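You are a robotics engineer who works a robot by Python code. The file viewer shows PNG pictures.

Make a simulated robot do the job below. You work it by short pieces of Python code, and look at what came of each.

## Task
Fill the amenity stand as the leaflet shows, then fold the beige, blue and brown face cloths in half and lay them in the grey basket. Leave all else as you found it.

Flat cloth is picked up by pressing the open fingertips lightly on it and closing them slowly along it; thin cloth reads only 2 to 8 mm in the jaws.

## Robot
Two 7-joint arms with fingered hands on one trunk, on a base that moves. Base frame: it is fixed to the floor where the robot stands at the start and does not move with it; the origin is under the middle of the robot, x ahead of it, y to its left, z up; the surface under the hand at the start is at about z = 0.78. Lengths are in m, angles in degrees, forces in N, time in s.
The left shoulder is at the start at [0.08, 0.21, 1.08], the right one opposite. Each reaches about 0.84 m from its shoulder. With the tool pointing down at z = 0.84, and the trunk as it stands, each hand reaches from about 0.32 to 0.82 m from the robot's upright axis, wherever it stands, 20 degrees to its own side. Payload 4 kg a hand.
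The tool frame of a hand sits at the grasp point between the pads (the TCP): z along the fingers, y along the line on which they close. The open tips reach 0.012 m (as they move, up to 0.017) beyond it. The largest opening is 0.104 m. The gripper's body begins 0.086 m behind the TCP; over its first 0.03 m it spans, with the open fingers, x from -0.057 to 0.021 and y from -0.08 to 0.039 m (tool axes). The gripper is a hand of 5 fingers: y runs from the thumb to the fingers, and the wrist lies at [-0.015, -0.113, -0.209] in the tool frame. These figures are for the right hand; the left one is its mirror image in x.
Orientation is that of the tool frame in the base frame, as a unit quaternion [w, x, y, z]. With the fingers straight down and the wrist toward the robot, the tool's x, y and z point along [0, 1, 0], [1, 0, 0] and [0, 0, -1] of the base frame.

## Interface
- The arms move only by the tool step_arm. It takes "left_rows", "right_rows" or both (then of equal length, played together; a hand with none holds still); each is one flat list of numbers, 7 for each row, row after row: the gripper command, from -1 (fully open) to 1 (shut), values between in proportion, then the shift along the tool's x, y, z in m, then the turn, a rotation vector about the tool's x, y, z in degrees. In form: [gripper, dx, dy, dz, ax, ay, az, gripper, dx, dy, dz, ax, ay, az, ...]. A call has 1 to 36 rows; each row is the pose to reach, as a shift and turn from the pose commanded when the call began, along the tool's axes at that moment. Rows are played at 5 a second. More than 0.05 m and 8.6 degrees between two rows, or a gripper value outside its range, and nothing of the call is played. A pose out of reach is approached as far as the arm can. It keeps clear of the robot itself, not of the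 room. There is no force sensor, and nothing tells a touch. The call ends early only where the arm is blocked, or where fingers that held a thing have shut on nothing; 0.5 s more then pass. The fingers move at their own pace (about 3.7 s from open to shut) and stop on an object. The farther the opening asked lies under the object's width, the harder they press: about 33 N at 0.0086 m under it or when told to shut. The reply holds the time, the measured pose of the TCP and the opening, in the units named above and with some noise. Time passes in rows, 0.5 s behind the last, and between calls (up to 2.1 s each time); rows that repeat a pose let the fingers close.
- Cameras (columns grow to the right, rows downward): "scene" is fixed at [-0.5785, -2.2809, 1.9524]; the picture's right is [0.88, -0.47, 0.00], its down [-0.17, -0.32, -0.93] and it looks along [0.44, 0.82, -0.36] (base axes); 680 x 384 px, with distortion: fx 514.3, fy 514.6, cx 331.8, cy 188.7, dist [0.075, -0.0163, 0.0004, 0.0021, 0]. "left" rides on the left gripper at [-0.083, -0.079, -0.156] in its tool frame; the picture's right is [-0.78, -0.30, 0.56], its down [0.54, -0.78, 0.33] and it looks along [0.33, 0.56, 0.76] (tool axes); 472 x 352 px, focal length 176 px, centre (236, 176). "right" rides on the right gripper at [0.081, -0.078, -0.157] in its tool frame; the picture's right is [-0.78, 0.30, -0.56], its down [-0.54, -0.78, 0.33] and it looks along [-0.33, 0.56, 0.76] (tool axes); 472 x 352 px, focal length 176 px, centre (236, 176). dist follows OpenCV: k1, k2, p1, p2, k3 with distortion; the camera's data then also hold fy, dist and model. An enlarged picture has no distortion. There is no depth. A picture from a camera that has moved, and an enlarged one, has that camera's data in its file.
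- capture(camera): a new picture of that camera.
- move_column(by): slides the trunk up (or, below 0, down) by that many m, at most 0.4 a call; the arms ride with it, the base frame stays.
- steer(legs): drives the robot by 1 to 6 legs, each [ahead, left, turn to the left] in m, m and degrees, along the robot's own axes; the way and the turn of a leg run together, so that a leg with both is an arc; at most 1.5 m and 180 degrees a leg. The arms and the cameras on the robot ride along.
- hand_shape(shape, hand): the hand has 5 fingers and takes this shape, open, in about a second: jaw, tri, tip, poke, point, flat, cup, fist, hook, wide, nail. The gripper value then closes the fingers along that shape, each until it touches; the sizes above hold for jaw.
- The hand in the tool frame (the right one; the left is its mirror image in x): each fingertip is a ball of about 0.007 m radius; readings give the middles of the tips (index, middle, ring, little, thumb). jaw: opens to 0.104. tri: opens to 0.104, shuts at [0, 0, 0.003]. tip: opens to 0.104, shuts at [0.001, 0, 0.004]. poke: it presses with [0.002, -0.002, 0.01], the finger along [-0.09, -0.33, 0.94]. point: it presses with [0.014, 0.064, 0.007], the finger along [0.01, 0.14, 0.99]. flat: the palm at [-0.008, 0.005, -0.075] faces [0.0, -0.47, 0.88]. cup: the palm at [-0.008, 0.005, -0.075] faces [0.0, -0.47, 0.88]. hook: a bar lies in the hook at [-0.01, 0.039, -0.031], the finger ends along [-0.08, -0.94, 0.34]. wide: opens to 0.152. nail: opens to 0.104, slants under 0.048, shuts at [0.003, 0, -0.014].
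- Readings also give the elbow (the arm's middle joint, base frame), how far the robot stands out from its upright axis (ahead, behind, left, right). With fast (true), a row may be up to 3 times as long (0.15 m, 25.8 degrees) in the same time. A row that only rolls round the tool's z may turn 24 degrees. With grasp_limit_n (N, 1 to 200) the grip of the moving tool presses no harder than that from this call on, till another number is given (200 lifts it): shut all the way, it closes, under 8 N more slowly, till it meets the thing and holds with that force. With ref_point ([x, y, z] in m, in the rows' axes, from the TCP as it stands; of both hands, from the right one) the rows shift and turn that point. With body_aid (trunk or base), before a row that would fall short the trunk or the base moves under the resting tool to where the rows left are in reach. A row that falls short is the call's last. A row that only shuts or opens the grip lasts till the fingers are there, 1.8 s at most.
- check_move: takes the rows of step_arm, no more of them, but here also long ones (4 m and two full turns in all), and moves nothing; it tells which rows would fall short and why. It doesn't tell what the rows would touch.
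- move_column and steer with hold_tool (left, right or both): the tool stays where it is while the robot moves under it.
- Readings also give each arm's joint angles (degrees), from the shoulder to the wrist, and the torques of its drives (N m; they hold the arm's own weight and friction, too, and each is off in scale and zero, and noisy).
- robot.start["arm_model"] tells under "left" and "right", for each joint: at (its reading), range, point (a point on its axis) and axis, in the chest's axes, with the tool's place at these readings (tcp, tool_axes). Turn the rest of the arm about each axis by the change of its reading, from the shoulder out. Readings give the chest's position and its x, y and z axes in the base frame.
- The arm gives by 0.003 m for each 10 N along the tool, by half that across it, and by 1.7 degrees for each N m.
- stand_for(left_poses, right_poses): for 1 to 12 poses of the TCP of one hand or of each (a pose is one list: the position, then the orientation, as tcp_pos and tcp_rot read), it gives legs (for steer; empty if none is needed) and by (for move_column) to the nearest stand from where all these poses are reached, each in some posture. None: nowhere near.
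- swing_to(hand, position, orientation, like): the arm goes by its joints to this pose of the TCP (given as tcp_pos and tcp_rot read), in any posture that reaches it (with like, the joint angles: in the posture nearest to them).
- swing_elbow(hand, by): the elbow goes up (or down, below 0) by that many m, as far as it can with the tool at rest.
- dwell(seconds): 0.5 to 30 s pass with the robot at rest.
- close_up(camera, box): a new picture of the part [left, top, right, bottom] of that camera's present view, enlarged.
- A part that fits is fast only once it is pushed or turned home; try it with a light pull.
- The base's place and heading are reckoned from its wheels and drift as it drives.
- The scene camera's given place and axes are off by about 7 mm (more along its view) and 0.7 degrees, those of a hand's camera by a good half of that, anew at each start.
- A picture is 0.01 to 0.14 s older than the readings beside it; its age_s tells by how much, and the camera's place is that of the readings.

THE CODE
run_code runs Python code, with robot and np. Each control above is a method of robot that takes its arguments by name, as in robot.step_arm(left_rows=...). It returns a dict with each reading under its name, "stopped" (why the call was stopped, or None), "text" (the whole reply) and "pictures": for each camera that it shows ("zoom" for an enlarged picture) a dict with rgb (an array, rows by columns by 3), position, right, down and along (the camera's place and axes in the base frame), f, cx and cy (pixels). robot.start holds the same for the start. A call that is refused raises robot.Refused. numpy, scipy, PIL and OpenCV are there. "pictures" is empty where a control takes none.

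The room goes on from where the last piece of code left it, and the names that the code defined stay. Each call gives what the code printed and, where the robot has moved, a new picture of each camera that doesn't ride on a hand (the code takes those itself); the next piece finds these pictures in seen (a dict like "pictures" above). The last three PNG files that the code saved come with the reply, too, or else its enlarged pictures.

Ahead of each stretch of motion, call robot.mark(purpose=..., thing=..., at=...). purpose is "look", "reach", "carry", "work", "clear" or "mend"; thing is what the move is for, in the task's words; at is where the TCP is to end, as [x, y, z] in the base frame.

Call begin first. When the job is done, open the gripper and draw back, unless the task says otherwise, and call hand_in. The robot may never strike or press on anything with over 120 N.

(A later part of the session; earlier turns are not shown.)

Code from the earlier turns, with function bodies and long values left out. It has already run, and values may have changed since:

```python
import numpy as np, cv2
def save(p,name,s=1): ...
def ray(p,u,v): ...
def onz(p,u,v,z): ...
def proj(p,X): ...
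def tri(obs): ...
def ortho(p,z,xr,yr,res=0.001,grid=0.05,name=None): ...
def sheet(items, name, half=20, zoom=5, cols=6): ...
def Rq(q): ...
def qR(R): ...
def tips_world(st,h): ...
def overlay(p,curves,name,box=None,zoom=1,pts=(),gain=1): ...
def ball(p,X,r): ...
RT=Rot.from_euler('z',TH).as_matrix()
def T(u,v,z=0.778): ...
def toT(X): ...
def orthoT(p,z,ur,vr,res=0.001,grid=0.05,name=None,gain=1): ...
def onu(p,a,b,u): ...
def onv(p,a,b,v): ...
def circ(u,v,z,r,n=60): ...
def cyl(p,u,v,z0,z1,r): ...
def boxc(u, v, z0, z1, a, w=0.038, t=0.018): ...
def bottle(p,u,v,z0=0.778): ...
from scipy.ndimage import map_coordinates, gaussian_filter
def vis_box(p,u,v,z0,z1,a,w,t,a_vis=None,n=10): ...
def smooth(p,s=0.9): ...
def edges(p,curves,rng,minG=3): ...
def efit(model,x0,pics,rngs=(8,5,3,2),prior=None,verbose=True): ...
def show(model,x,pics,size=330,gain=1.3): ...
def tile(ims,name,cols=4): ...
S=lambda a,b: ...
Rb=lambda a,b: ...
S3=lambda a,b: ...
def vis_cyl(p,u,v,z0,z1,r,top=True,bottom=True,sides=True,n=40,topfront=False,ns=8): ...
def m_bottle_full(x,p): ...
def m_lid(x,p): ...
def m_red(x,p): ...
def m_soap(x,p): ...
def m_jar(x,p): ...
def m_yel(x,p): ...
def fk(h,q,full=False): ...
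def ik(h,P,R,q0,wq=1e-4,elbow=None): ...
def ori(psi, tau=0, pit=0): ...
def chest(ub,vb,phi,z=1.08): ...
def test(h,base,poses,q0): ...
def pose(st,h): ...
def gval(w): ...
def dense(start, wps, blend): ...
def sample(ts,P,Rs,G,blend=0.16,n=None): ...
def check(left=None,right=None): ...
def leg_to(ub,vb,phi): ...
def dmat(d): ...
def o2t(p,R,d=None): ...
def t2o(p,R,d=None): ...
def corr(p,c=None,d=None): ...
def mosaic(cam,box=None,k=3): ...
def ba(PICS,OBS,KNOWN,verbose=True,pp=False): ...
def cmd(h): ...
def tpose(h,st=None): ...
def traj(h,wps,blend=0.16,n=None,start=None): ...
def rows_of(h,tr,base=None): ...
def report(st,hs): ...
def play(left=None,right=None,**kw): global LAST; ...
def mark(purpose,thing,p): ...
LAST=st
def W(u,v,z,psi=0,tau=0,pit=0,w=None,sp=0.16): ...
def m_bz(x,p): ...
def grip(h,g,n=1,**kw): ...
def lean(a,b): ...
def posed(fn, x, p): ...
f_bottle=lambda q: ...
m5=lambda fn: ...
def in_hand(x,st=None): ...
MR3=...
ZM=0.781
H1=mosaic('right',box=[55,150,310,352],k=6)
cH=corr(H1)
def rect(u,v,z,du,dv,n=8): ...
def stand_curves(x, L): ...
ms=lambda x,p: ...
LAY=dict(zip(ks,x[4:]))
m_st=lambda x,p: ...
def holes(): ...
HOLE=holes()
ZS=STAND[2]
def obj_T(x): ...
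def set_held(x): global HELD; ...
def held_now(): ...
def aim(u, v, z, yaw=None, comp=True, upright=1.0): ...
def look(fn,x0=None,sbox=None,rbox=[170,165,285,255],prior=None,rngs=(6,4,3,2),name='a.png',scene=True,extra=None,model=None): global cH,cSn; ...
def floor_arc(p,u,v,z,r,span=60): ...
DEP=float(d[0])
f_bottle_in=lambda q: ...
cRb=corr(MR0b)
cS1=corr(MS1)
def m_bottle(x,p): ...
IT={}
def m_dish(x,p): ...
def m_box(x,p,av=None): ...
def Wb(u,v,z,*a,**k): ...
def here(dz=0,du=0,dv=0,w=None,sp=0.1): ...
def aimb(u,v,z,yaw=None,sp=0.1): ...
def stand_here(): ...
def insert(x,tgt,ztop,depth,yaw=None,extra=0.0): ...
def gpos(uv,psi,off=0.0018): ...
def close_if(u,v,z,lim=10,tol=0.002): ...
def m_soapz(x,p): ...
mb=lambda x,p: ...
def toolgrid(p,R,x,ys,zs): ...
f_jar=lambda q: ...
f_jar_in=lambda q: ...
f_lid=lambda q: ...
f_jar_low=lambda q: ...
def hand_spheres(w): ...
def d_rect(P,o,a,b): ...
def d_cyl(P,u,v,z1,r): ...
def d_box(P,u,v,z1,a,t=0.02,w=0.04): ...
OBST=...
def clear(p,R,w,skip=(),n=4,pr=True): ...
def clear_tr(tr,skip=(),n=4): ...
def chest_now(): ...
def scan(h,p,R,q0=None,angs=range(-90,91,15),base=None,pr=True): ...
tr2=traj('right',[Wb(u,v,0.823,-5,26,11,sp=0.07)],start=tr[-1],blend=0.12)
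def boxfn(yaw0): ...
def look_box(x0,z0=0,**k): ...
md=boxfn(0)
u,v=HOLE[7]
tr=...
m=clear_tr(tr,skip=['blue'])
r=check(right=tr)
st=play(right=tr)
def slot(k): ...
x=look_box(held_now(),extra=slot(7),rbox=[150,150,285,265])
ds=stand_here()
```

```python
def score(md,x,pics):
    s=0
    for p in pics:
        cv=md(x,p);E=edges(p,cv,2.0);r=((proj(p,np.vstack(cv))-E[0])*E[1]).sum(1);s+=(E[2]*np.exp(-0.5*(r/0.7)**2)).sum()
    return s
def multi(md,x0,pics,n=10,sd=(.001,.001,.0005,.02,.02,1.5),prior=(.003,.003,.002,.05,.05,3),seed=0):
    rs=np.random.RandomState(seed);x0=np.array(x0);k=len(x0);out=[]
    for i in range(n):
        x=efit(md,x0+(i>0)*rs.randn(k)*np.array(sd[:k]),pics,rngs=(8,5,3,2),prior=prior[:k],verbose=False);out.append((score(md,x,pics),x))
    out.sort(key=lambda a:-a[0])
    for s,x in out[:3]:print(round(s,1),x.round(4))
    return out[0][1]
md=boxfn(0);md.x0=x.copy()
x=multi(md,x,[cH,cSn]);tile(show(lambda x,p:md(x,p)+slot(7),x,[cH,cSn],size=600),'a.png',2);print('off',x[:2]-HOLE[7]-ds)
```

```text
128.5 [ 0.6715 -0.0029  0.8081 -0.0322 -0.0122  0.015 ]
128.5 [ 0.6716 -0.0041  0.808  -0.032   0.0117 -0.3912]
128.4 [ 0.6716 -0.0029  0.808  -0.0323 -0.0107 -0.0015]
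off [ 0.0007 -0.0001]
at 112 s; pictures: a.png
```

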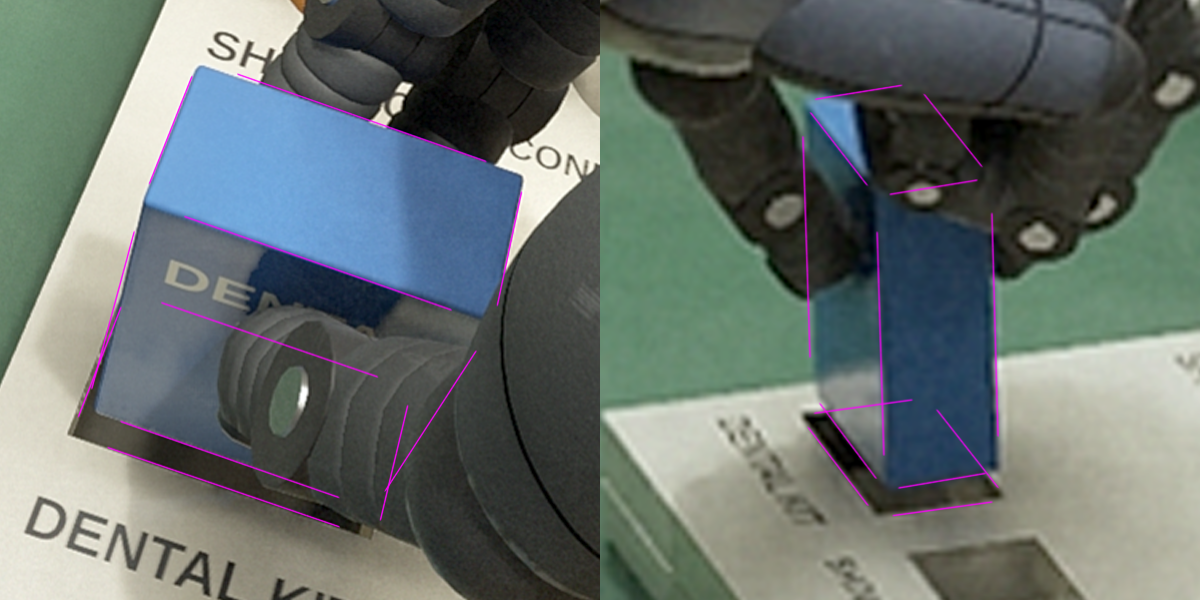

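```python
xa=x.copy();xb_=np.array([0.6716,-0.0041,0.808,-0.032,0.0117,-0.39])
ims=[]
for xx in(xa,xb_):
    o,Ro=obj_T(xx);c=o+Ro@[-0.01,0.02,0.012];uv=proj(cH,c)
    ims.append(overlay(cH,md(xx,cH),None,[uv[0]-50,uv[1]-50,uv[0]+50,uv[1]+50],6,gain=1.5,pts=[o+Ro@[-0.01,0.02,0]]))
tile(ims,'a.png',2)
```

```text
at 112 s; pictures: a.png
```

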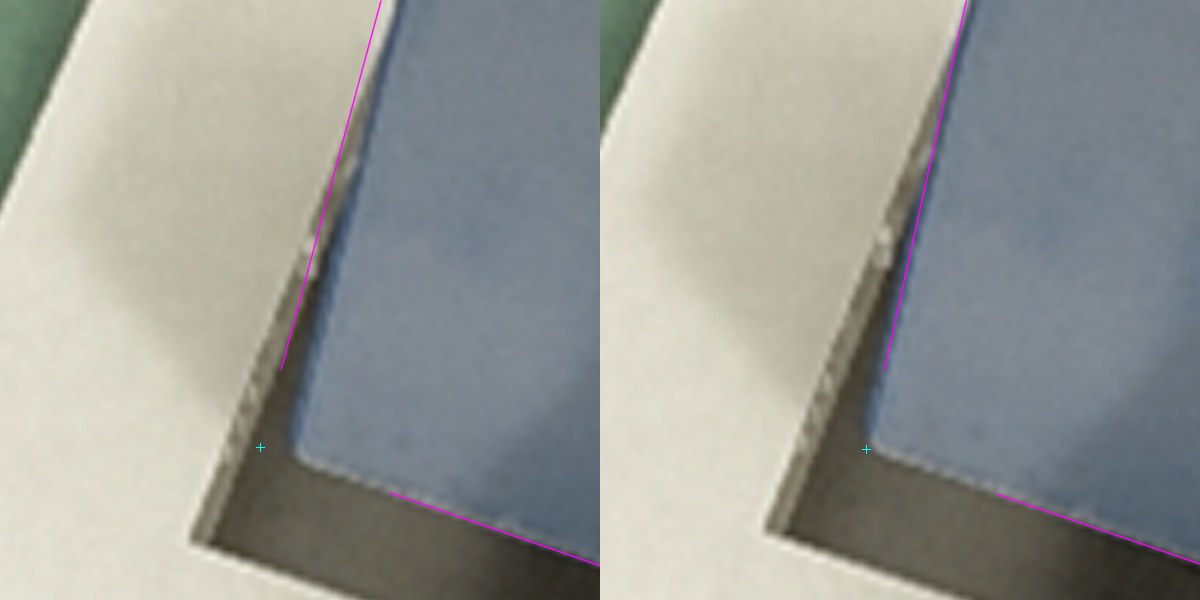

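```python
st=insert(xb_,HOLE[7]+ds*0.7,ZS,DEP,yaw=0,extra=-0.0003)
x=look_box(held_now(),z0=0.013,extra=slot(7),rbox=[150,150,285,265]);print(x[:2]-HOLE[7],x[2]-ZS,LAST['right_fingertips'])
```

```text
right t 113.8 tcpT [ 0.6711 -0.0052  0.8359] err mm [ 0.5 -0.7  0.9] deg [-0.29  0.08 -0.01] w 0.0157 q [26.1, 59.1, 87.1, 110.6, -8.6, -104.3, -51.4] elbowT [0.46 0.18 0.92]
held [ 0.6716 -0.0027  0.7926 -0.0055 -0.0027 -0.0775] off [0.0007 0.0002] -0.01092680060398421
fit [ 0.6707 -0.0028  0.7926  0.0073  0.0015 -2.3964] med 0.27
[-0.0004  0.0005] -0.01089147106182986 [[0.0094, 0.0145, 0.0025], [-0.0093, 0.014, 0.0035], [-0.0244, -0.0038, -0.0653], [-0.0373, -0.0054, -0.0708], [-0.0005, -0.0163, 0.0025]]
at 114 s; pictures: scene, a.png
```

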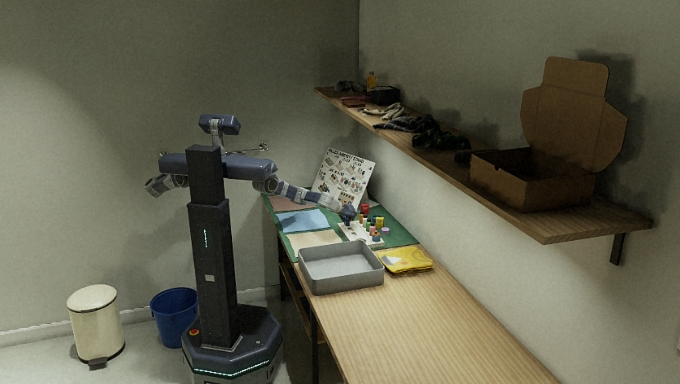

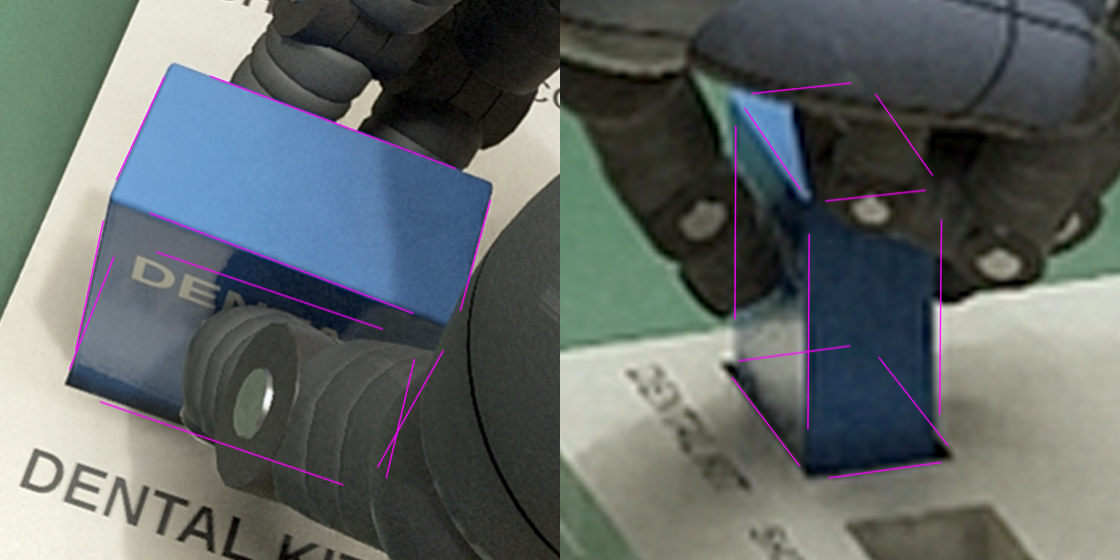

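```python
mark('clear','blue dental kit box',cmd('right')[0]+[0,0,0.05])
st=grip('right',gval(0.034),1)
OBST['blue']=lambda P:d_box(P,*HOLE[7],0.8465,0)
u,v=IT['red'][:2];ps=IT['red'][2]-90
mark('reach','red sewing kit box',T(u,v,0.826))
tr=traj('right',[here(0.04,sp=0.1),W(0.72,0.08,0.905,0,12,5,w=0.05,sp=0.18),Wb(u-0.01,v-0.008,0.885,ps,w=0.056,sp=0.16),Wb(u,v,0.86,ps,sp=0.1),Wb(u,v,0.826,ps,sp=0.07)])
print(len(tr));m=clear_tr(tr[1:],skip=['red']);r=check(right=tr);assert 'every row is in reach' in r['text'] and m>4
st=play(right=tr);print(st['right_fingertips'])
x=look_box([u,v,ZM,0,0,IT['red'][2]],prior=[.003,.003,.001,.003,.003,3],rbox=[150,150,285,265]);print(x[:2]-IT['red'][:2],in_hand(x))
```

```text
right t 115.3 tcpT [ 0.6711 -0.0054  0.836 ] err mm [ 0.5 -0.9  1. ] deg [-0.29  0.08 -0.01] w 0.0338 q [26.1, 59.1, 87.1, 110.6, -8.6, -104.3, -51.3] elbowT [0.46 0.18 0.92]
16
[(5.3, 'blue', 'thumb0', 0), (20.7, 'b1', 'middle0', 2), (24.9, 'stand', 'thumb0', 0), (25.5, 'leaflet', 'thumb0', 14)]
every row is in reach
right fingertips at the last pose, as now bent (base frame): [[0.866, -0.017, 0.822], [0.862, -0.035, 0.822], [0.828, -0.043, 0.884], [0.823, -0.054, 0.889], [0.816, -0.015, 0.823]]
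right t 118.7 tcpT [0.828  0.1499 0.8261] err mm [ 0.5 -0.4  0.5] deg [ 0.16 -0.02  0.14] w 0.0545 q [15.7, 64.0, 58.2, 69.3, -45.7, -70.5, -11.3] elbowT [0.44 0.22 0.94]
[[0.0091, 0.0338, 0.0039], [-0.009, 0.0357, 0.0037], [-0.025, -0.0061, -0.0537], [-0.0358, -0.0082, -0.062], [-0.0003, -0.0365, 0.003]]
fit [ 0.8286  0.149   0.7798  0.0002 -0.0011 88.5691] med 0.47
[ 0.0011 -0.0004] (array([-0.0009,  0.0007,  0.0463]), array([-0.0014, -0.0026, -1.    ]))
at 119 s; pictures: scene, a.png
```

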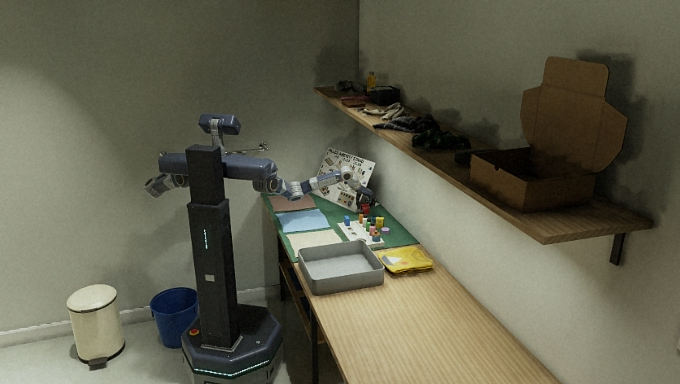

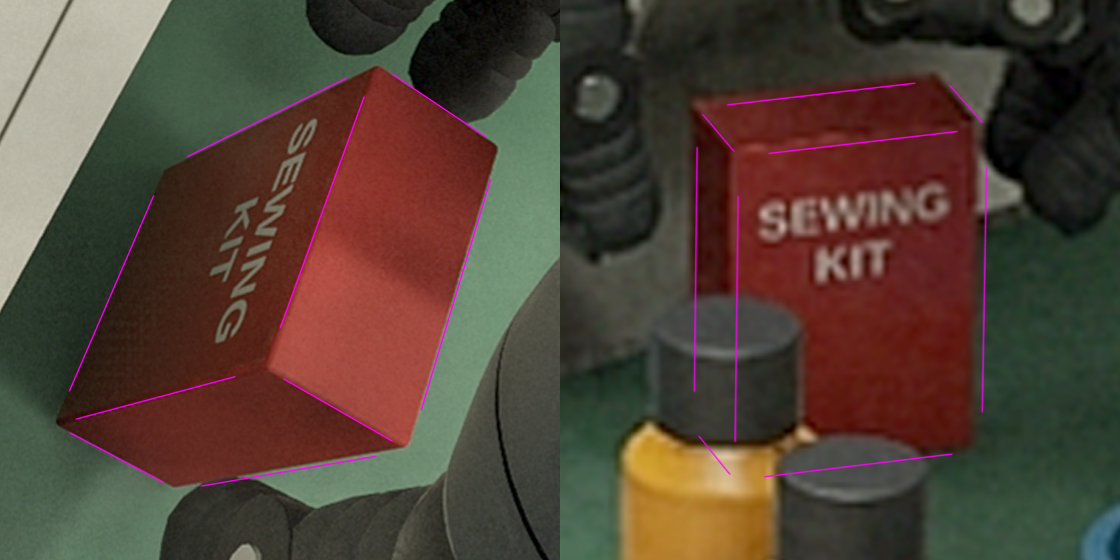

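```python
p,R=cmd('right');st=play(right=[(p+T(-0.0003,-0.0005,0),R,1.0)],grasp_limit_n=10);print(st['right_fingertips'])
x=look_box([u,v,ZM,0,0,IT['red'][2]],rbox=[150,150,285,265])
md=boxfn(0);md.x0=x.copy();x=multi(md,x,[cH,cSn],n=8,prior=(.003,.003,.0005,.05,.05,3));tile(show(md,x,[cH,cSn],size=560),'a.png',2);print(in_hand(x))
```

```text
right t 120.4 tcpT [0.8275 0.1495 0.826 ] err mm [ 0.3 -0.3  0.4] deg [ 0.16 -0.02  0.14] w 0.0319 q [15.7, 63.9, 58.2, 69.4, -45.7, -70.6, -11.3] elbowT [0.44 0.22 0.94]
[[0.0096, 0.0219, 0.0039], [-0.007, 0.0231, 0.0045], [-0.0245, -0.0072, -0.061], [-0.0358, -0.0073, -0.0677], [-0.0001, -0.0263, 0.0031]]
fit [ 0.825   0.1496  0.7809  0.0049 -0.0024 89.286 ] med 0.24
101.8 [ 0.8242  0.1504  0.7806  0.0085 -0.0221 89.986 ]
99.7 [ 0.8262  0.1495  0.7811 -0.0259 -0.     90.2845]
99.6 [ 0.8262  0.1495  0.7811 -0.026   0.0001 90.2649]
(array([ 0.0009, -0.0032,  0.0454]), array([-0.0222,  0.0064, -0.9997]))
at 120 s; pictures: scene, a.png
```

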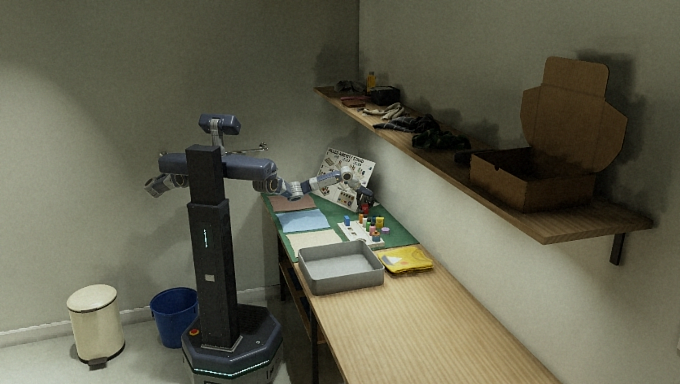

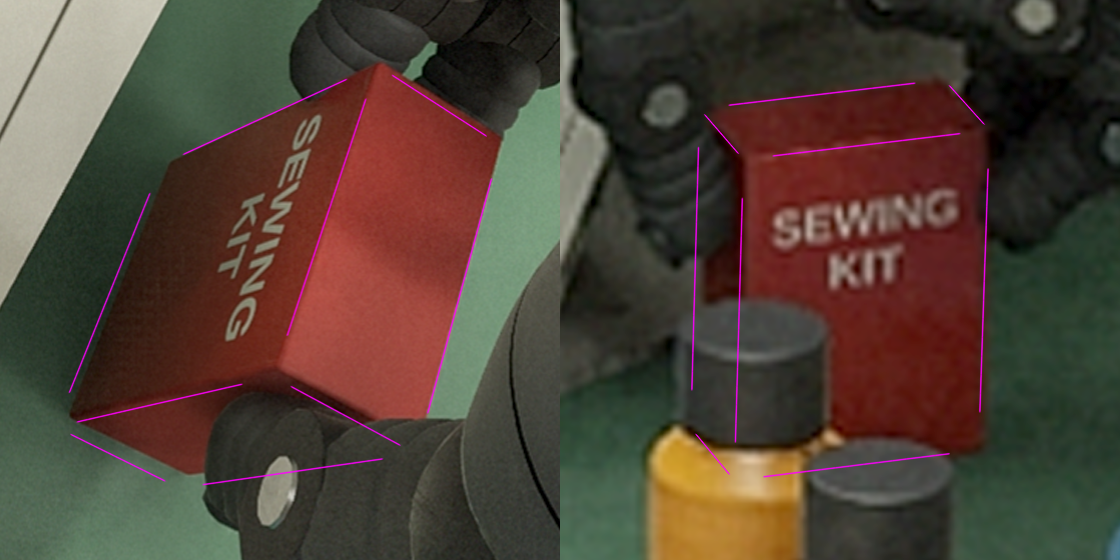

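```python
cR3=corr(MR3)
mfree=lambda x,p:vis_box(p,x[0],x[1],ZM,ZM+x[5],x[2],x[3],x[4],a_vis=88.4,n=14)
for pics in([cR3,cRb,cS1],[cR3,cRb]): xf=efit(mfree,[*IT['red'],0.04,0.02,0.054],pics,rngs=(4,3,2))
mfree2=lambda x,p:vis_box(p,x[0],x[1],ZM,ZM+x[5],x[2],x[3],x[4],a_vis=59,n=14)
efit(mfree2,[*IT['yel'],0.04,0.02,0.054],[corr(H1),cR3,cS1],rngs=(4,3,2))
tile(show(mfree,xf,[cR3,cRb],size=600),'a.png',2)
```

```text
fit [ 0.8275  0.1493 88.3407  0.0398  0.0196  0.054 ] med 0.26
fit [ 0.8274  0.1493 88.3552  0.0397  0.0196  0.0542] med 0.25
fit [ 0.8411 -0.0403 59.0999  0.04    0.0198  0.0536] med 0.24
at 120 s; pictures: a.png
```

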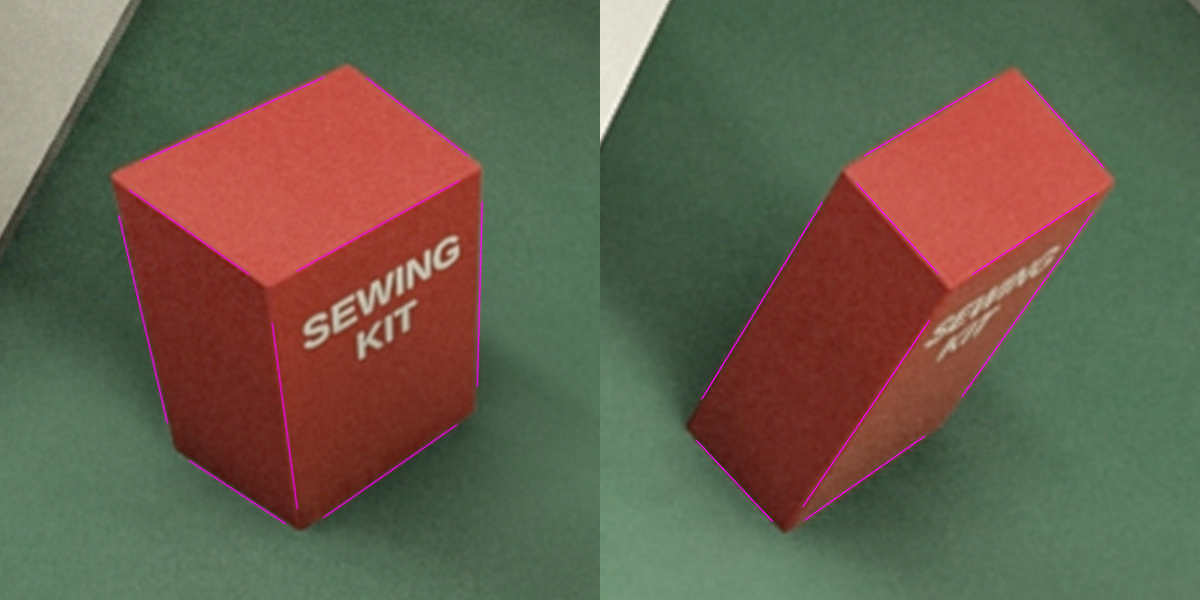

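```python
def colourize(p,kind):
    im=np.asarray(p['rgb']).astype(np.float32);im=gaussian_filter(im,(0.6,0.6,0));r,g,b=im[...,0],im[...,1],im[...,2];s=r+g+b+25
    f={'red':(r-g)/s,'yel':(np.minimum(r,g*1.1)-b)/s-0.06,'blue':(b-r)/s,'soap':((r+b)/2-g)/s*3+0.03}[kind]
    m=np.clip(f/0.25,0,1)
    q=dict(p);q['rgb']=np.stack([m*110,im.mean(-1)*0.6,im[...,0]*0.3],-1).astype(np.float32);return q
def boxfn(yaw0):
    def md(x,p):
        o,Ro=obj_T(x);A=Ro@RT.T
        o0,R0=obj_T(md.x0);A0=R0@RT.T;q0={'position':A0.T@(np.array(p['position'])-o0)}
        return [c@A.T+o for c in vis_box(q0,0,0,md.z0,0.054,0,0.0397,0.0196,n=14) if md.keep(c)]
    md.z0=0.0002;md.keep=lambda c:True
    return md
def refit_box(x,kind,extra=[],pz=0.002,n=8):
    md=boxfn(0);md.x0=np.array(x);x=multi(md,x,[colourize(cH,kind),colourize(cSn,kind)],n=n,prior=(.003,.003,pz,.05,.05,3))
    tile(show(lambda x,p:md(x,p)+extra,x,[cH,cSn],size=600),'a.png',2);return x
x=refit_box([0.826,0.1495,0.781,-0.01,0,90],'red');print(in_hand(x))
```

```text
108.5 [ 0.8247  0.1497  0.7814  0.0142 -0.     89.8161]
103.3 [ 0.826   0.1496  0.781  -0.0066 -0.0017 90.3686]
102.1 [ 0.826   0.1496  0.7811 -0.0066 -0.0016 90.3665]
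(array([ 0.0002, -0.0026,  0.0446]), array([ 0.0001,  0.0114, -0.9999]))
at 120 s; pictures: a.png
```

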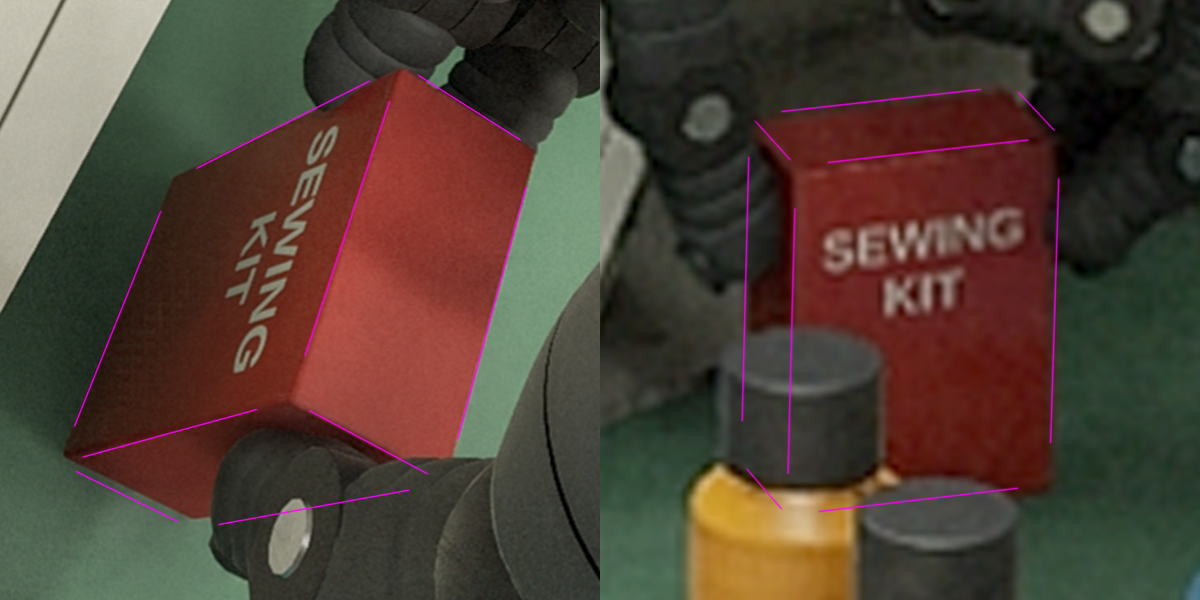

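```python
set_held([0.8255,0.1496,0.781,0,0,90])
u,v=HOLE[9]
mark('carry','red sewing kit box',aim(u,v,ZS-DEP,0)[0])
tr=traj('right',[here(0.04,-0.004,-0.003,sp=0.09),aimb(0.76,0.09,0.885,66,sp=0.16),aimb(0.675,-0.10,0.885,8,sp=0.2),aimb(u,v,ZS+0.04,0,sp=0.12),aimb(u,v,ZS+0.004,0,sp=0.07)])
print(len(tr));m=clear_tr(tr,skip=['red']);r=check(right=tr);assert 'every row is in reach' in r['text'] and m>5
clear(*aim(u,v,ZS-DEP,0),0.054,skip=['red'])
st=play(right=tr);print(st['right_fingertips'])
x=look_box(held_now(),extra=slot(9),rbox=[150,150,285,265]);ds=stand_here()
x=refit_box(x,'red',slot(9));print('off',x[:2]-HOLE[9]-ds,'stand',ds,x[2]-ZS)
```

```text
22
[(26.7, 'leaflet', 'thumb0', 0), (33.6, 'mat', 'index0', 0), (36.5, 'stand', 'index0', 21), (46.5, 'b1', 'index0', 10)]
every row is in reach
right fingertips at the last pose, as now bent (base frame): [[0.636, -0.278, 0.848], [0.619, -0.275, 0.848], [0.61, -0.242, 0.913], [0.599, -0.239, 0.919], [0.639, -0.228, 0.85]]
[(20.6, 'stand', 'middle0'), (43.1, 'mat', 'middle0'), (45.7, 'blue', 'thumb0'), (53.9, 'b4', 'index1')]
right t 125.3 tcpT [ 0.6718 -0.1209  0.8524] err mm [ 0.8 -0.5  0.3] deg [-0.26  0.15 -0.11] w 0.0317 q [26.2, 60.4, 59.3, 88.7, -84.3, -90.5, 45.3] elbowT [0.46 0.18 0.92]
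[[0.0096, 0.0219, 0.0039], [-0.0091, 0.0219, 0.0031], [-0.0252, -0.0043, -0.0655], [-0.037, -0.0059, -0.0702], [0.0012, -0.0285, 0.003]]
fit [ 0.6721 -0.1198  0.8066  0.0063  0.0173 -0.5358] med 0.17
100.1 [ 0.6724 -0.1196  0.8057 -0.0048  0.0017 -1.0636]
96.5 [ 0.6725 -0.1196  0.8057 -0.0069  0.0014 -1.2436]
91.8 [ 0.6728 -0.1196  0.8056 -0.0129  0.0014 -1.6565]
off [ 0.0009 -0.0001] stand [ 0.0004 -0.0002] 0.0021775581272737154
at 125 s; pictures: scene, a.png
```

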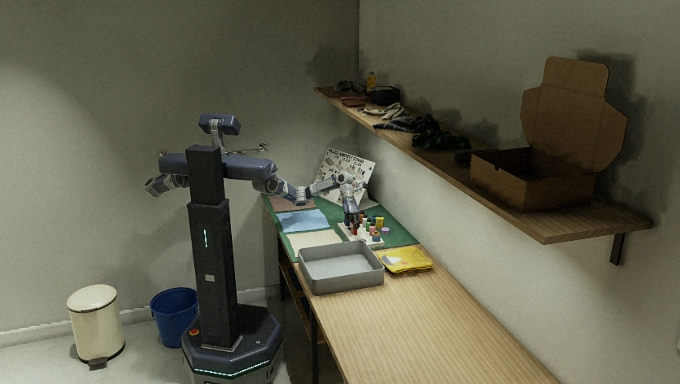

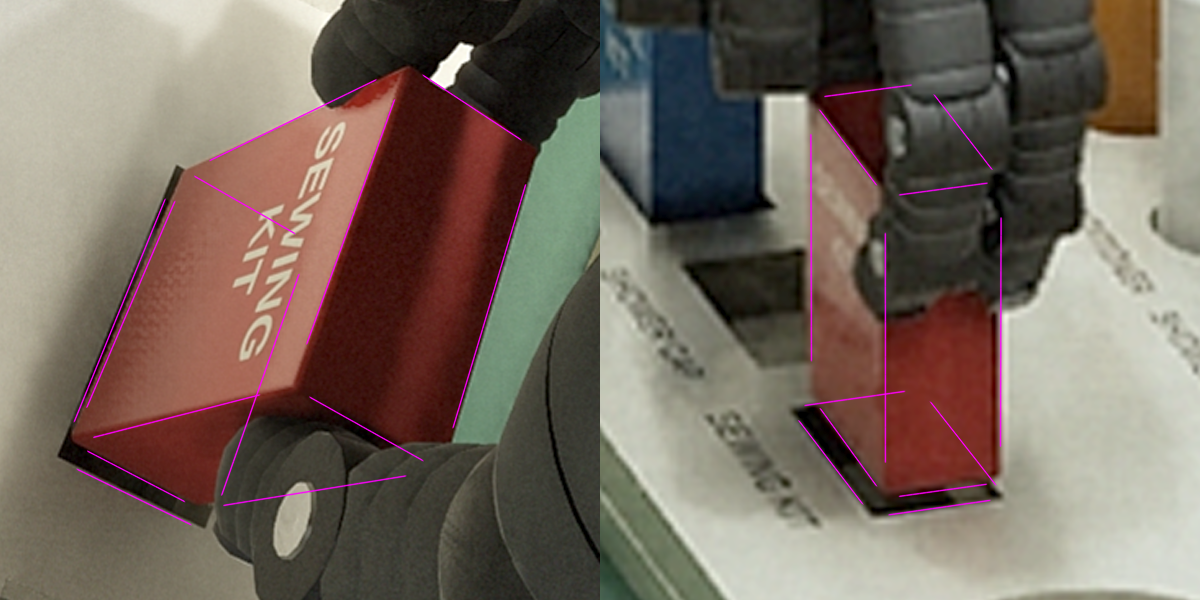

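```python
x[2]+=0.0004
st=insert(x,HOLE[9]+ds*0.5,ZS,DEP,yaw=0,extra=-0.0003)
x=look_box(held_now(),z0=0.013,extra=slot(9),rbox=[150,150,285,265]);print(x[:2]-HOLE[9],x[2]-ZS,LAST['right_fingertips'])
OBST['red']=lambda P:d_box(P,*HOLE[9],0.8465,0)
for tau in(0,-6,-10):
    print(tau,end=' ');clear(T(*HOLE[8],0.836),ori(0,tau,0),0.034,skip=['yel'])
test('right',(0.0375,0.0603,59.1),[('yel',(0.841,-0.04,0.825,59,-6))],[55,75,73,45,-30,-85,-100])
```

```text
right t 126.8 tcpT [ 0.6708 -0.1211  0.8383] err mm [ 0.7 -0.8  0.4] deg [-0.05  0.04  0.03] w 0.0317 q [25.7, 58.7, 60.4, 88.9, -82.6, -89.5, 45.2] elbowT [0.46 0.17 0.91]
held [ 0.6711 -0.1195  0.792   0.0017 -0.0038 -0.1399] off [-0.0002 -0.0001] -0.011517567407085982
fit [ 0.6711 -0.1191  0.7922  0.0039 -0.0097 -0.4213] med 0.22
[0.0001 0.0001] -0.011287607235923702 [[0.0096, 0.0219, 0.0039], [-0.0091, 0.0219, 0.0031], [-0.0252, -0.0043, -0.0655], [-0.037, -0.0059, -0.0702], [0.0012, -0.0285, 0.003]]
0 [(14.7, 'red', 'ring1'), (17.8, 'b2', 'middle1'), (20.5, 'stand', 'index0'), (24.4, 'blue', 'index0')]
-6 [(16.3, 'b2', 'middle1'), (18.7, 'red', 'ring1'), (19.6, 'stand', 'index0'), (24.8, 'blue', 'index0')]
-10 [(15.5, 'b2', 'middle1'), (19.0, 'stand', 'index0'), (21.3, 'red', 'ring1'), (25.1, 'blue', 'index0')]
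yel      err 0.0000 [ 54.  78.  72.  44. -32. -91. -96.] elbow [0.55 0.06 1.01] d 0.542
at 127 s; pictures: scene, a.png
```

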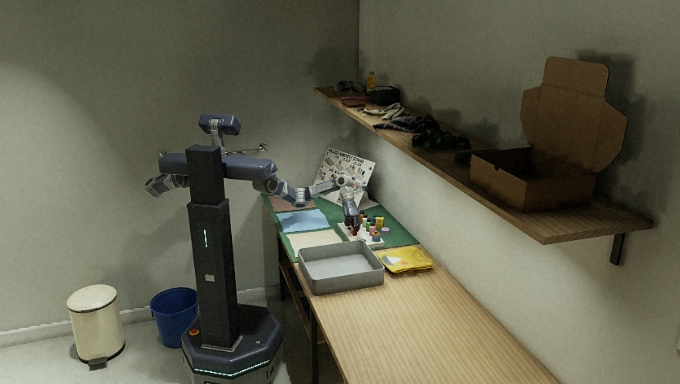

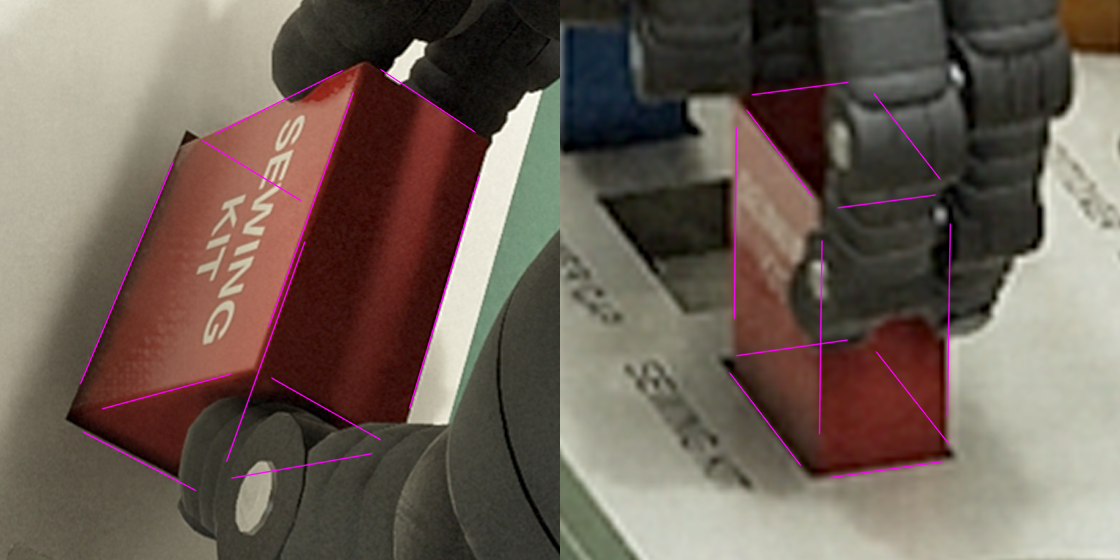

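```python
mark('clear','red sewing kit box',cmd('right')[0]+[0,0,0.05])
st=grip('right',gval(0.053),1)
u,v=0.8410,-0.0403;ps=59.2
mark('reach','yellow shower cap box',T(u,v,0.826))
tr=traj('right',[here(0.035,sp=0.1),W(0.70,-0.105,0.905,-55,w=0.05,sp=0.15),W(0.815,-0.05,0.905,40,-5,w=0.036,sp=0.2),Wb(u,v,0.87,ps,-6,sp=0.1),Wb(u,v,0.826,ps,-6,sp=0.08)])
print(len(tr));m=clear_tr(tr[1:],skip=['yel']);r=check(right=tr);assert 'every row is in reach' in r['text'] and m>4
st=play(right=tr);print(st['right_fingertips'])
close_if(u,v,0.826)
x=look_box([u,v,ZM,0,0,ps],rbox=[150,150,285,265]);x=refit_box(x,'yel',pz=0.0005);print(in_hand(x))
```

```text
right t 128.3 tcpT [ 0.6706 -0.1209  0.8386] err mm [ 0.6 -0.7  0.7] deg [-0.05  0.04  0.03] w 0.0527 q [25.7, 58.7, 60.4, 88.9, -82.6, -89.5, 45.2] elbowT [0.46 0.17 0.92]
29
[(3.9, 'red', 'thumb0', 0), (22.2, 'b3', 'index0', 9), (22.5, 'b2', 'thumb0', 16), (24.9, 'dish', 'index0', 27)]
every row is in reach
right fingertips at the last pose, as now bent (base frame): [[0.833, -0.179, 0.821], [0.844, -0.19, 0.823], [0.825, -0.226, 0.885], [0.832, -0.235, 0.891], [0.791, -0.235, 0.823]]
Traceback (most recent call last):
  File "code67", line 7, in <module>
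    print(len(tr));m=clear_tr(tr[1:],skip=['yel']);r=check(right=tr);assert 'every row is in reach' in r['text'] and m>4
                                                                            ^^^^^^^^^^^^^^^^^^^^^^^^^^^^^^^^^^^^^^^^^^^^
AssertionError
at 128 s; pictures: scene
```

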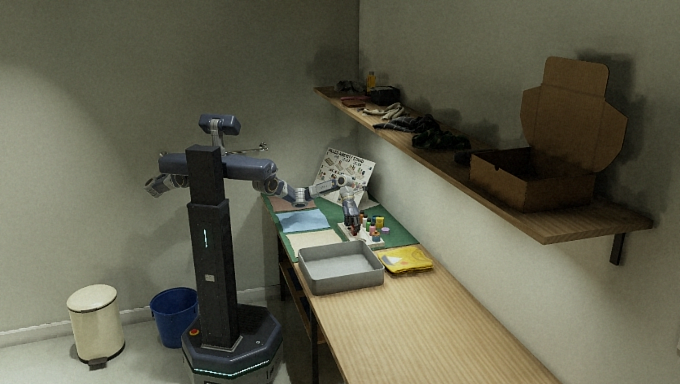

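```python
st=play(right=tr);print(st['right_fingertips'])
close_if(u,v,0.826)
x=look_box([u,v,ZM,0,0,ps],rbox=[150,150,285,265]);x=refit_box(x,'yel',pz=0.0005);print(in_hand(x))
```

```text
right t 134.5 tcpT [ 0.8417 -0.0408  0.8259] err mm [ 0.7 -1.4  0.3] deg [ 0.27 -0.    0.21] w 0.0362 q [57.2, 73.6, 59.0, 43.6, -18.8, -93.8, -91.9] elbowT [0.54 0.05 0.98]
[[0.0096, 0.0246, 0.0042], [-0.0087, 0.0256, 0.0042], [-0.0257, -0.0072, -0.0553], [-0.0367, -0.008, -0.0619], [-0.0002, -0.0254, 0.003]]
e [ 0.0007 -0.0005 -0.0001]
right t 136.2 tcpT [ 0.8415 -0.041   0.8263] err mm [ 0.5 -1.6  0.7] deg [ 0.27 -0.    0.21] w 0.0146 q [57.1, 73.6, 59.0, 43.7, -18.8, -93.9, -91.9] elbowT [0.54 0.05 0.98]
[[0.0093, 0.0164, 0.0038], [-0.0085, 0.0153, 0.0038], [-0.0253, -0.0074, -0.0599], [-0.0366, -0.0077, -0.0668], [0.001, -0.015, 0.0031]]
fit [ 0.8402 -0.0411  0.7808  0.0176  0.0222 56.5552] med 0.18
121.6 [ 0.8402 -0.0411  0.7804  0.0226  0.0239 56.5477]
121.5 [ 0.8402 -0.0411  0.7803  0.0226  0.0238 56.5082]
121.2 [ 0.8402 -0.0411  0.7804  0.0224  0.0238 56.5312]
(array([ 0.0059, -0.0006,  0.0456]), array([-0.1115,  0.0279, -0.9934]))
at 136 s; pictures: scene, a.png
```

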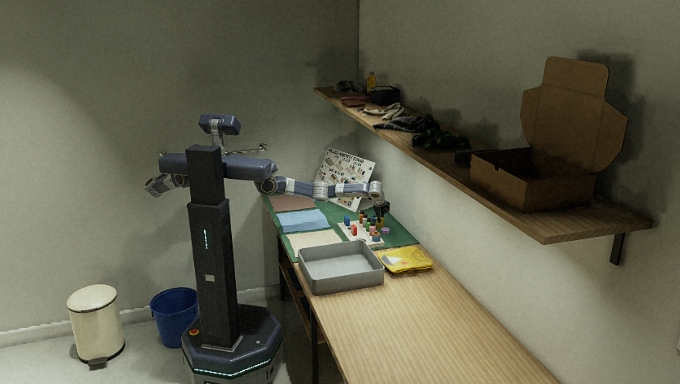

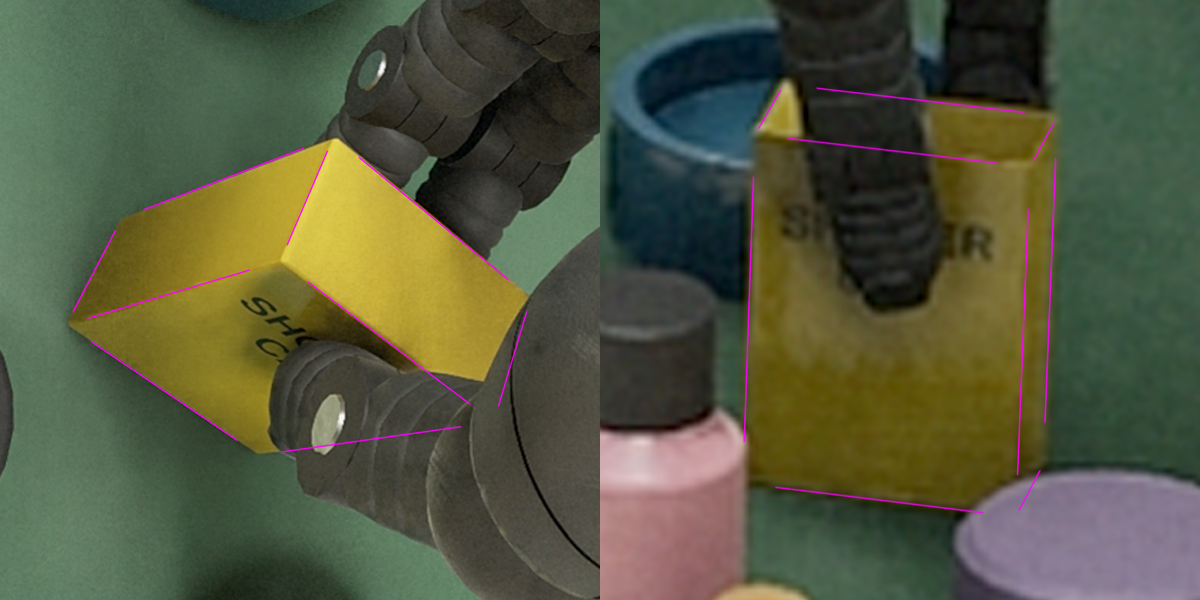

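```python
set_held(x)
u,v=HOLE[8]
mark('carry','yellow shower cap box',aim(u,v,ZS-DEP,0)[0])
tr=traj('right',[here(0.04,sp=0.09),aimb(0.825,-0.043,0.895,45,sp=0.15),aimb(0.685,v,0.895,2,sp=0.18),aimb(u,v,0.865,0,sp=0.12),aimb(u,v,ZS+0.004,0,sp=0.08)])
print(len(tr));m=clear_tr(tr,skip=['yel']);r=check(right=tr);assert 'every row is in reach' in r['text'] and m>5
st=play(right=tr);print(st['right_fingertips'])
x=look_box(held_now(),extra=slot(8),rbox=[150,150,285,265]);ds=stand_here()
x=refit_box(x,'yel',slot(8));print('off',x[:2]-HOLE[8]-ds,'stand',ds,x[2]-ZS)
```

```text
20
[(21.0, 'blue', 'index0', 19), (22.0, 'red', 'middle0', 19), (26.9, 'b2', 'middle1', 19), (31.4, 'soap', 'thumb0', 0)]
every row is in reach
right fingertips at the last pose, as now bent (base frame): [[0.661, -0.19, 0.849], [0.657, -0.208, 0.851], [0.632, -0.213, 0.916], [0.629, -0.223, 0.923], [0.629, -0.193, 0.85]]
right t 140.5 tcpT [ 0.6708 -0.062   0.8539] err mm [ 0.4 -0.8  0.8] deg [0.05 0.1  0.22] w 0.016 q [24.2, 55.5, 68.0, 111.8, -29.8, -94.9, -56.7] elbowT [0.45 0.18 0.9 ]
[[0.0074, 0.0152, 0.0026], [-0.0088, 0.014, 0.0043], [-0.0244, -0.0046, -0.0658], [-0.0368, -0.0058, -0.0714], [-0.0012, -0.0147, 0.0028]]
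fit [ 0.6711 -0.0616  0.8093 -0.0118 -0.0009  1.755 ] med 0.25
122.6 [ 0.6712 -0.0616  0.8089 -0.015  -0.0028  1.712 ]
122.4 [ 0.6712 -0.0616  0.8089 -0.0139 -0.0027  1.755 ]
122.0 [ 0.6712 -0.0617  0.8089 -0.0141 -0.0026  1.7565]
off [-0.0001 -0.0003] stand [ 0.0003 -0.    ] 0.005377708405325143
at 141 s; pictures: scene, a.png
```

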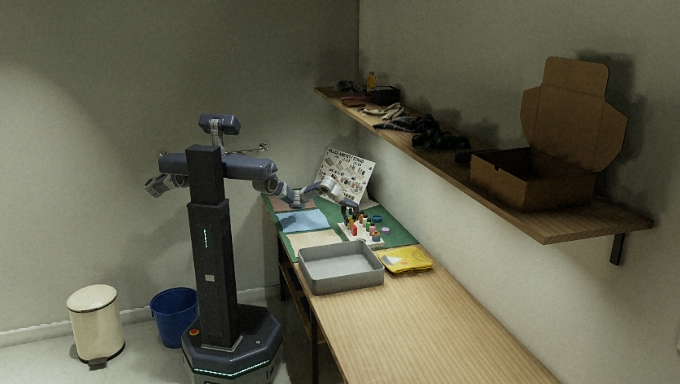

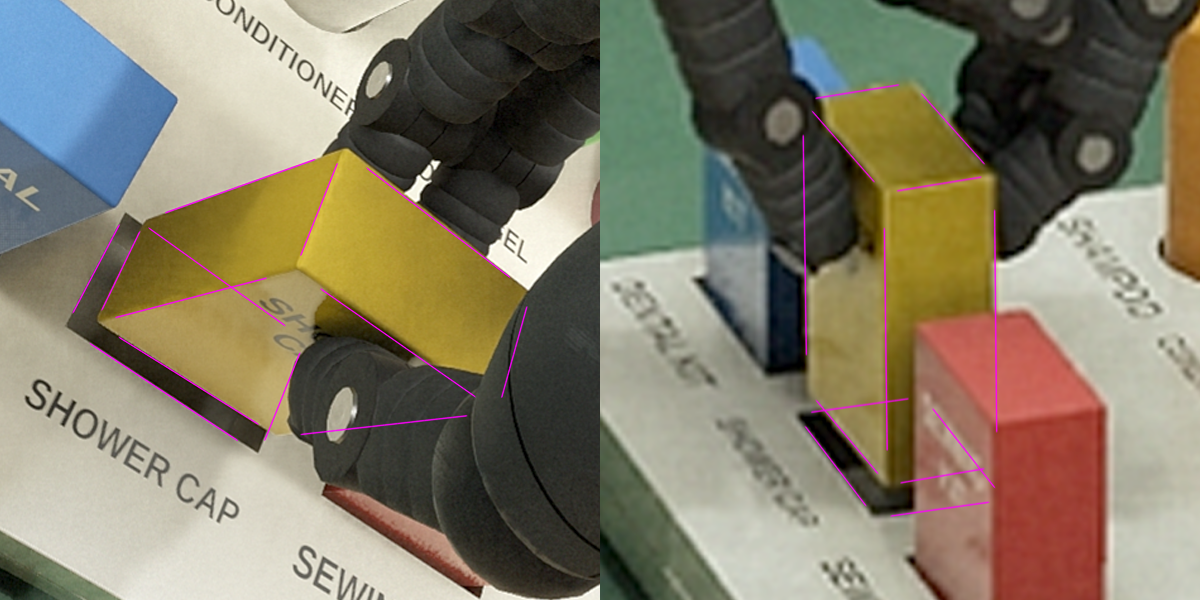

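```python
st=insert(x,HOLE[8]+ds*0.5,ZS,DEP,yaw=0,extra=-0.0003)
x=look_box(held_now(),z0=0.013,extra=slot(8),rbox=[150,150,285,265]);print(x[:2]-HOLE[8],x[2]-ZS,LAST['right_fingertips'])
OBST['yel']=lambda P:d_box(P,*HOLE[8],0.8465,0)
for ps in range(-105,61,15):
    print(ps,end=' ');clear(T(*HOLE[6],0.817),ori(ps),0.066,skip=['stand','mat','dish','soap'],n=3)
print('pick')
for ps in(-30,-15,0,15):
    print(ps,end=' ');clear(T(*IT['dish'][:2],0.802),ori(ps),0.068,skip=['dish','mat'],n=3)
    print(ps,end=' ');clear(T(*IT['soap'][:2],0.797),ori(ps),0.056,skip=['soap','mat'],n=3)
```

```text
right t 142.1 tcpT [ 0.6707 -0.0616  0.8375] err mm [-0.3 -0.9  1.4] deg [-0.14 -0.15  0.03] w 0.016 q [22.3, 53.0, 69.7, 111.2, -29.2, -91.9, -54.3] elbowT [0.43 0.18 0.89]
held [ 0.6706 -0.0616  0.7925 -0.003   0.0044  0.2009] off [-0.0005 -0.0003] -0.011026138710438005
fit [ 0.6709 -0.0618  0.7927 -0.002   0.0079 -0.3343] med 0.21
[-0.0001 -0.0005] -0.01078568678362224 [[0.0074, 0.0152, 0.0026], [-0.0088, 0.014, 0.0043], [-0.0244, -0.0046, -0.0658], [-0.0368, -0.0058, -0.0714], [0.0007, -0.0161, 0.0029]]
-105 [(7.7, 'red', 'thumb1'), (22.1, 'basket', 'middle1'), (41.0, 'b4', 'thumb1')]
-90 [(4.5, 'red', 'thumb1'), (19.6, 'basket', 'middle1'), (44.0, 'jar', 'index0')]
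-75 [(6.1, 'red', 'thumb1'), (27.6, 'basket', 'middle1'), (33.2, 'jar', 'index0')]
-60 [(12.8, 'red', 'thumb1'), (20.2, 'jar', 'index1'), (38.0, 'basket', 'little2')]
-45 [(7.4, 'jar', 'index1'), (24.3, 'red', 'thumb1'), (32.6, 'basket', 'little2')]
-30 [(-1.9, 'jar', 'index1'), (32.4, 'basket', 'little1'), (36.9, 'red', 'thumb1')]
-15 [(-2.9, 'jar', 'index0'), (32.2, 'b4', 'index1'), (37.1, 'basket', 'little1')]
0 [(-7.8, 'jar', 'middle1'), (21.9, 'b4', 'index1'), (39.0, 'basket', 'little0')]
15 [(-1.5, 'jar', 'middle1'), (16.6, 'b4', 'index1'), (43.6, 'basket', 'little0')]
30 [(11.5, 'jar', 'middle1'), (11.6, 'b4', 'middle1'), (35.9, 'red', 'index1')]
45 [(10.8, 'b4', 'middle1'), (14.1, 'jar', 'ring1'), (22.4, 'red', 'index1')]
60 [(9.7, 'red', 'index1'), (17.1, 'jar', 'ring1'), (19.4, 'b4', 'middle1')]
pick
-30 [(39.9, 'stand', 'thumb0'), (44.6, 'wallB', 'index1'), (51.1, 'leaflet', 'cam0')]
-30 [(18.9, 'stand', 'thumb0'), (29.2, 'b3', 'body1'), (30.0, 'b2', 'thumb1')]
-15 [(29.0, 'stand', 'thumb0'), (40.5, 'wallB', 'middle1'), (43.7, 'b1', 'body1')]
-15 [(15.0, 'stand', 'thumb0'), (20.8, 'b3', 'thumb1'), (32.3, 'b2', 'thumb1')]
0 [(21.4, 'stand', 'thumb0'), (36.2, 'wallB', 'middle1'), (39.0, 'b1', 'body1')]
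0 [(13.7, 'stand', 'thumb0'), (17.2, 'b3', 'thumb1'), (34.9, 'b4', 'body1')]
15 [(20.4, 'stand', 'thumb0'), (35.0, 'b1', 'thumb1'), (35.9, 'wallB', 'middle1')]
15 [(15.0, 'stand', 'thumb0'), (19.9, 'b3', 'thumb1'), (32.2, 'b4', 'body1')]
at 142 s; pictures: scene, a.png
```

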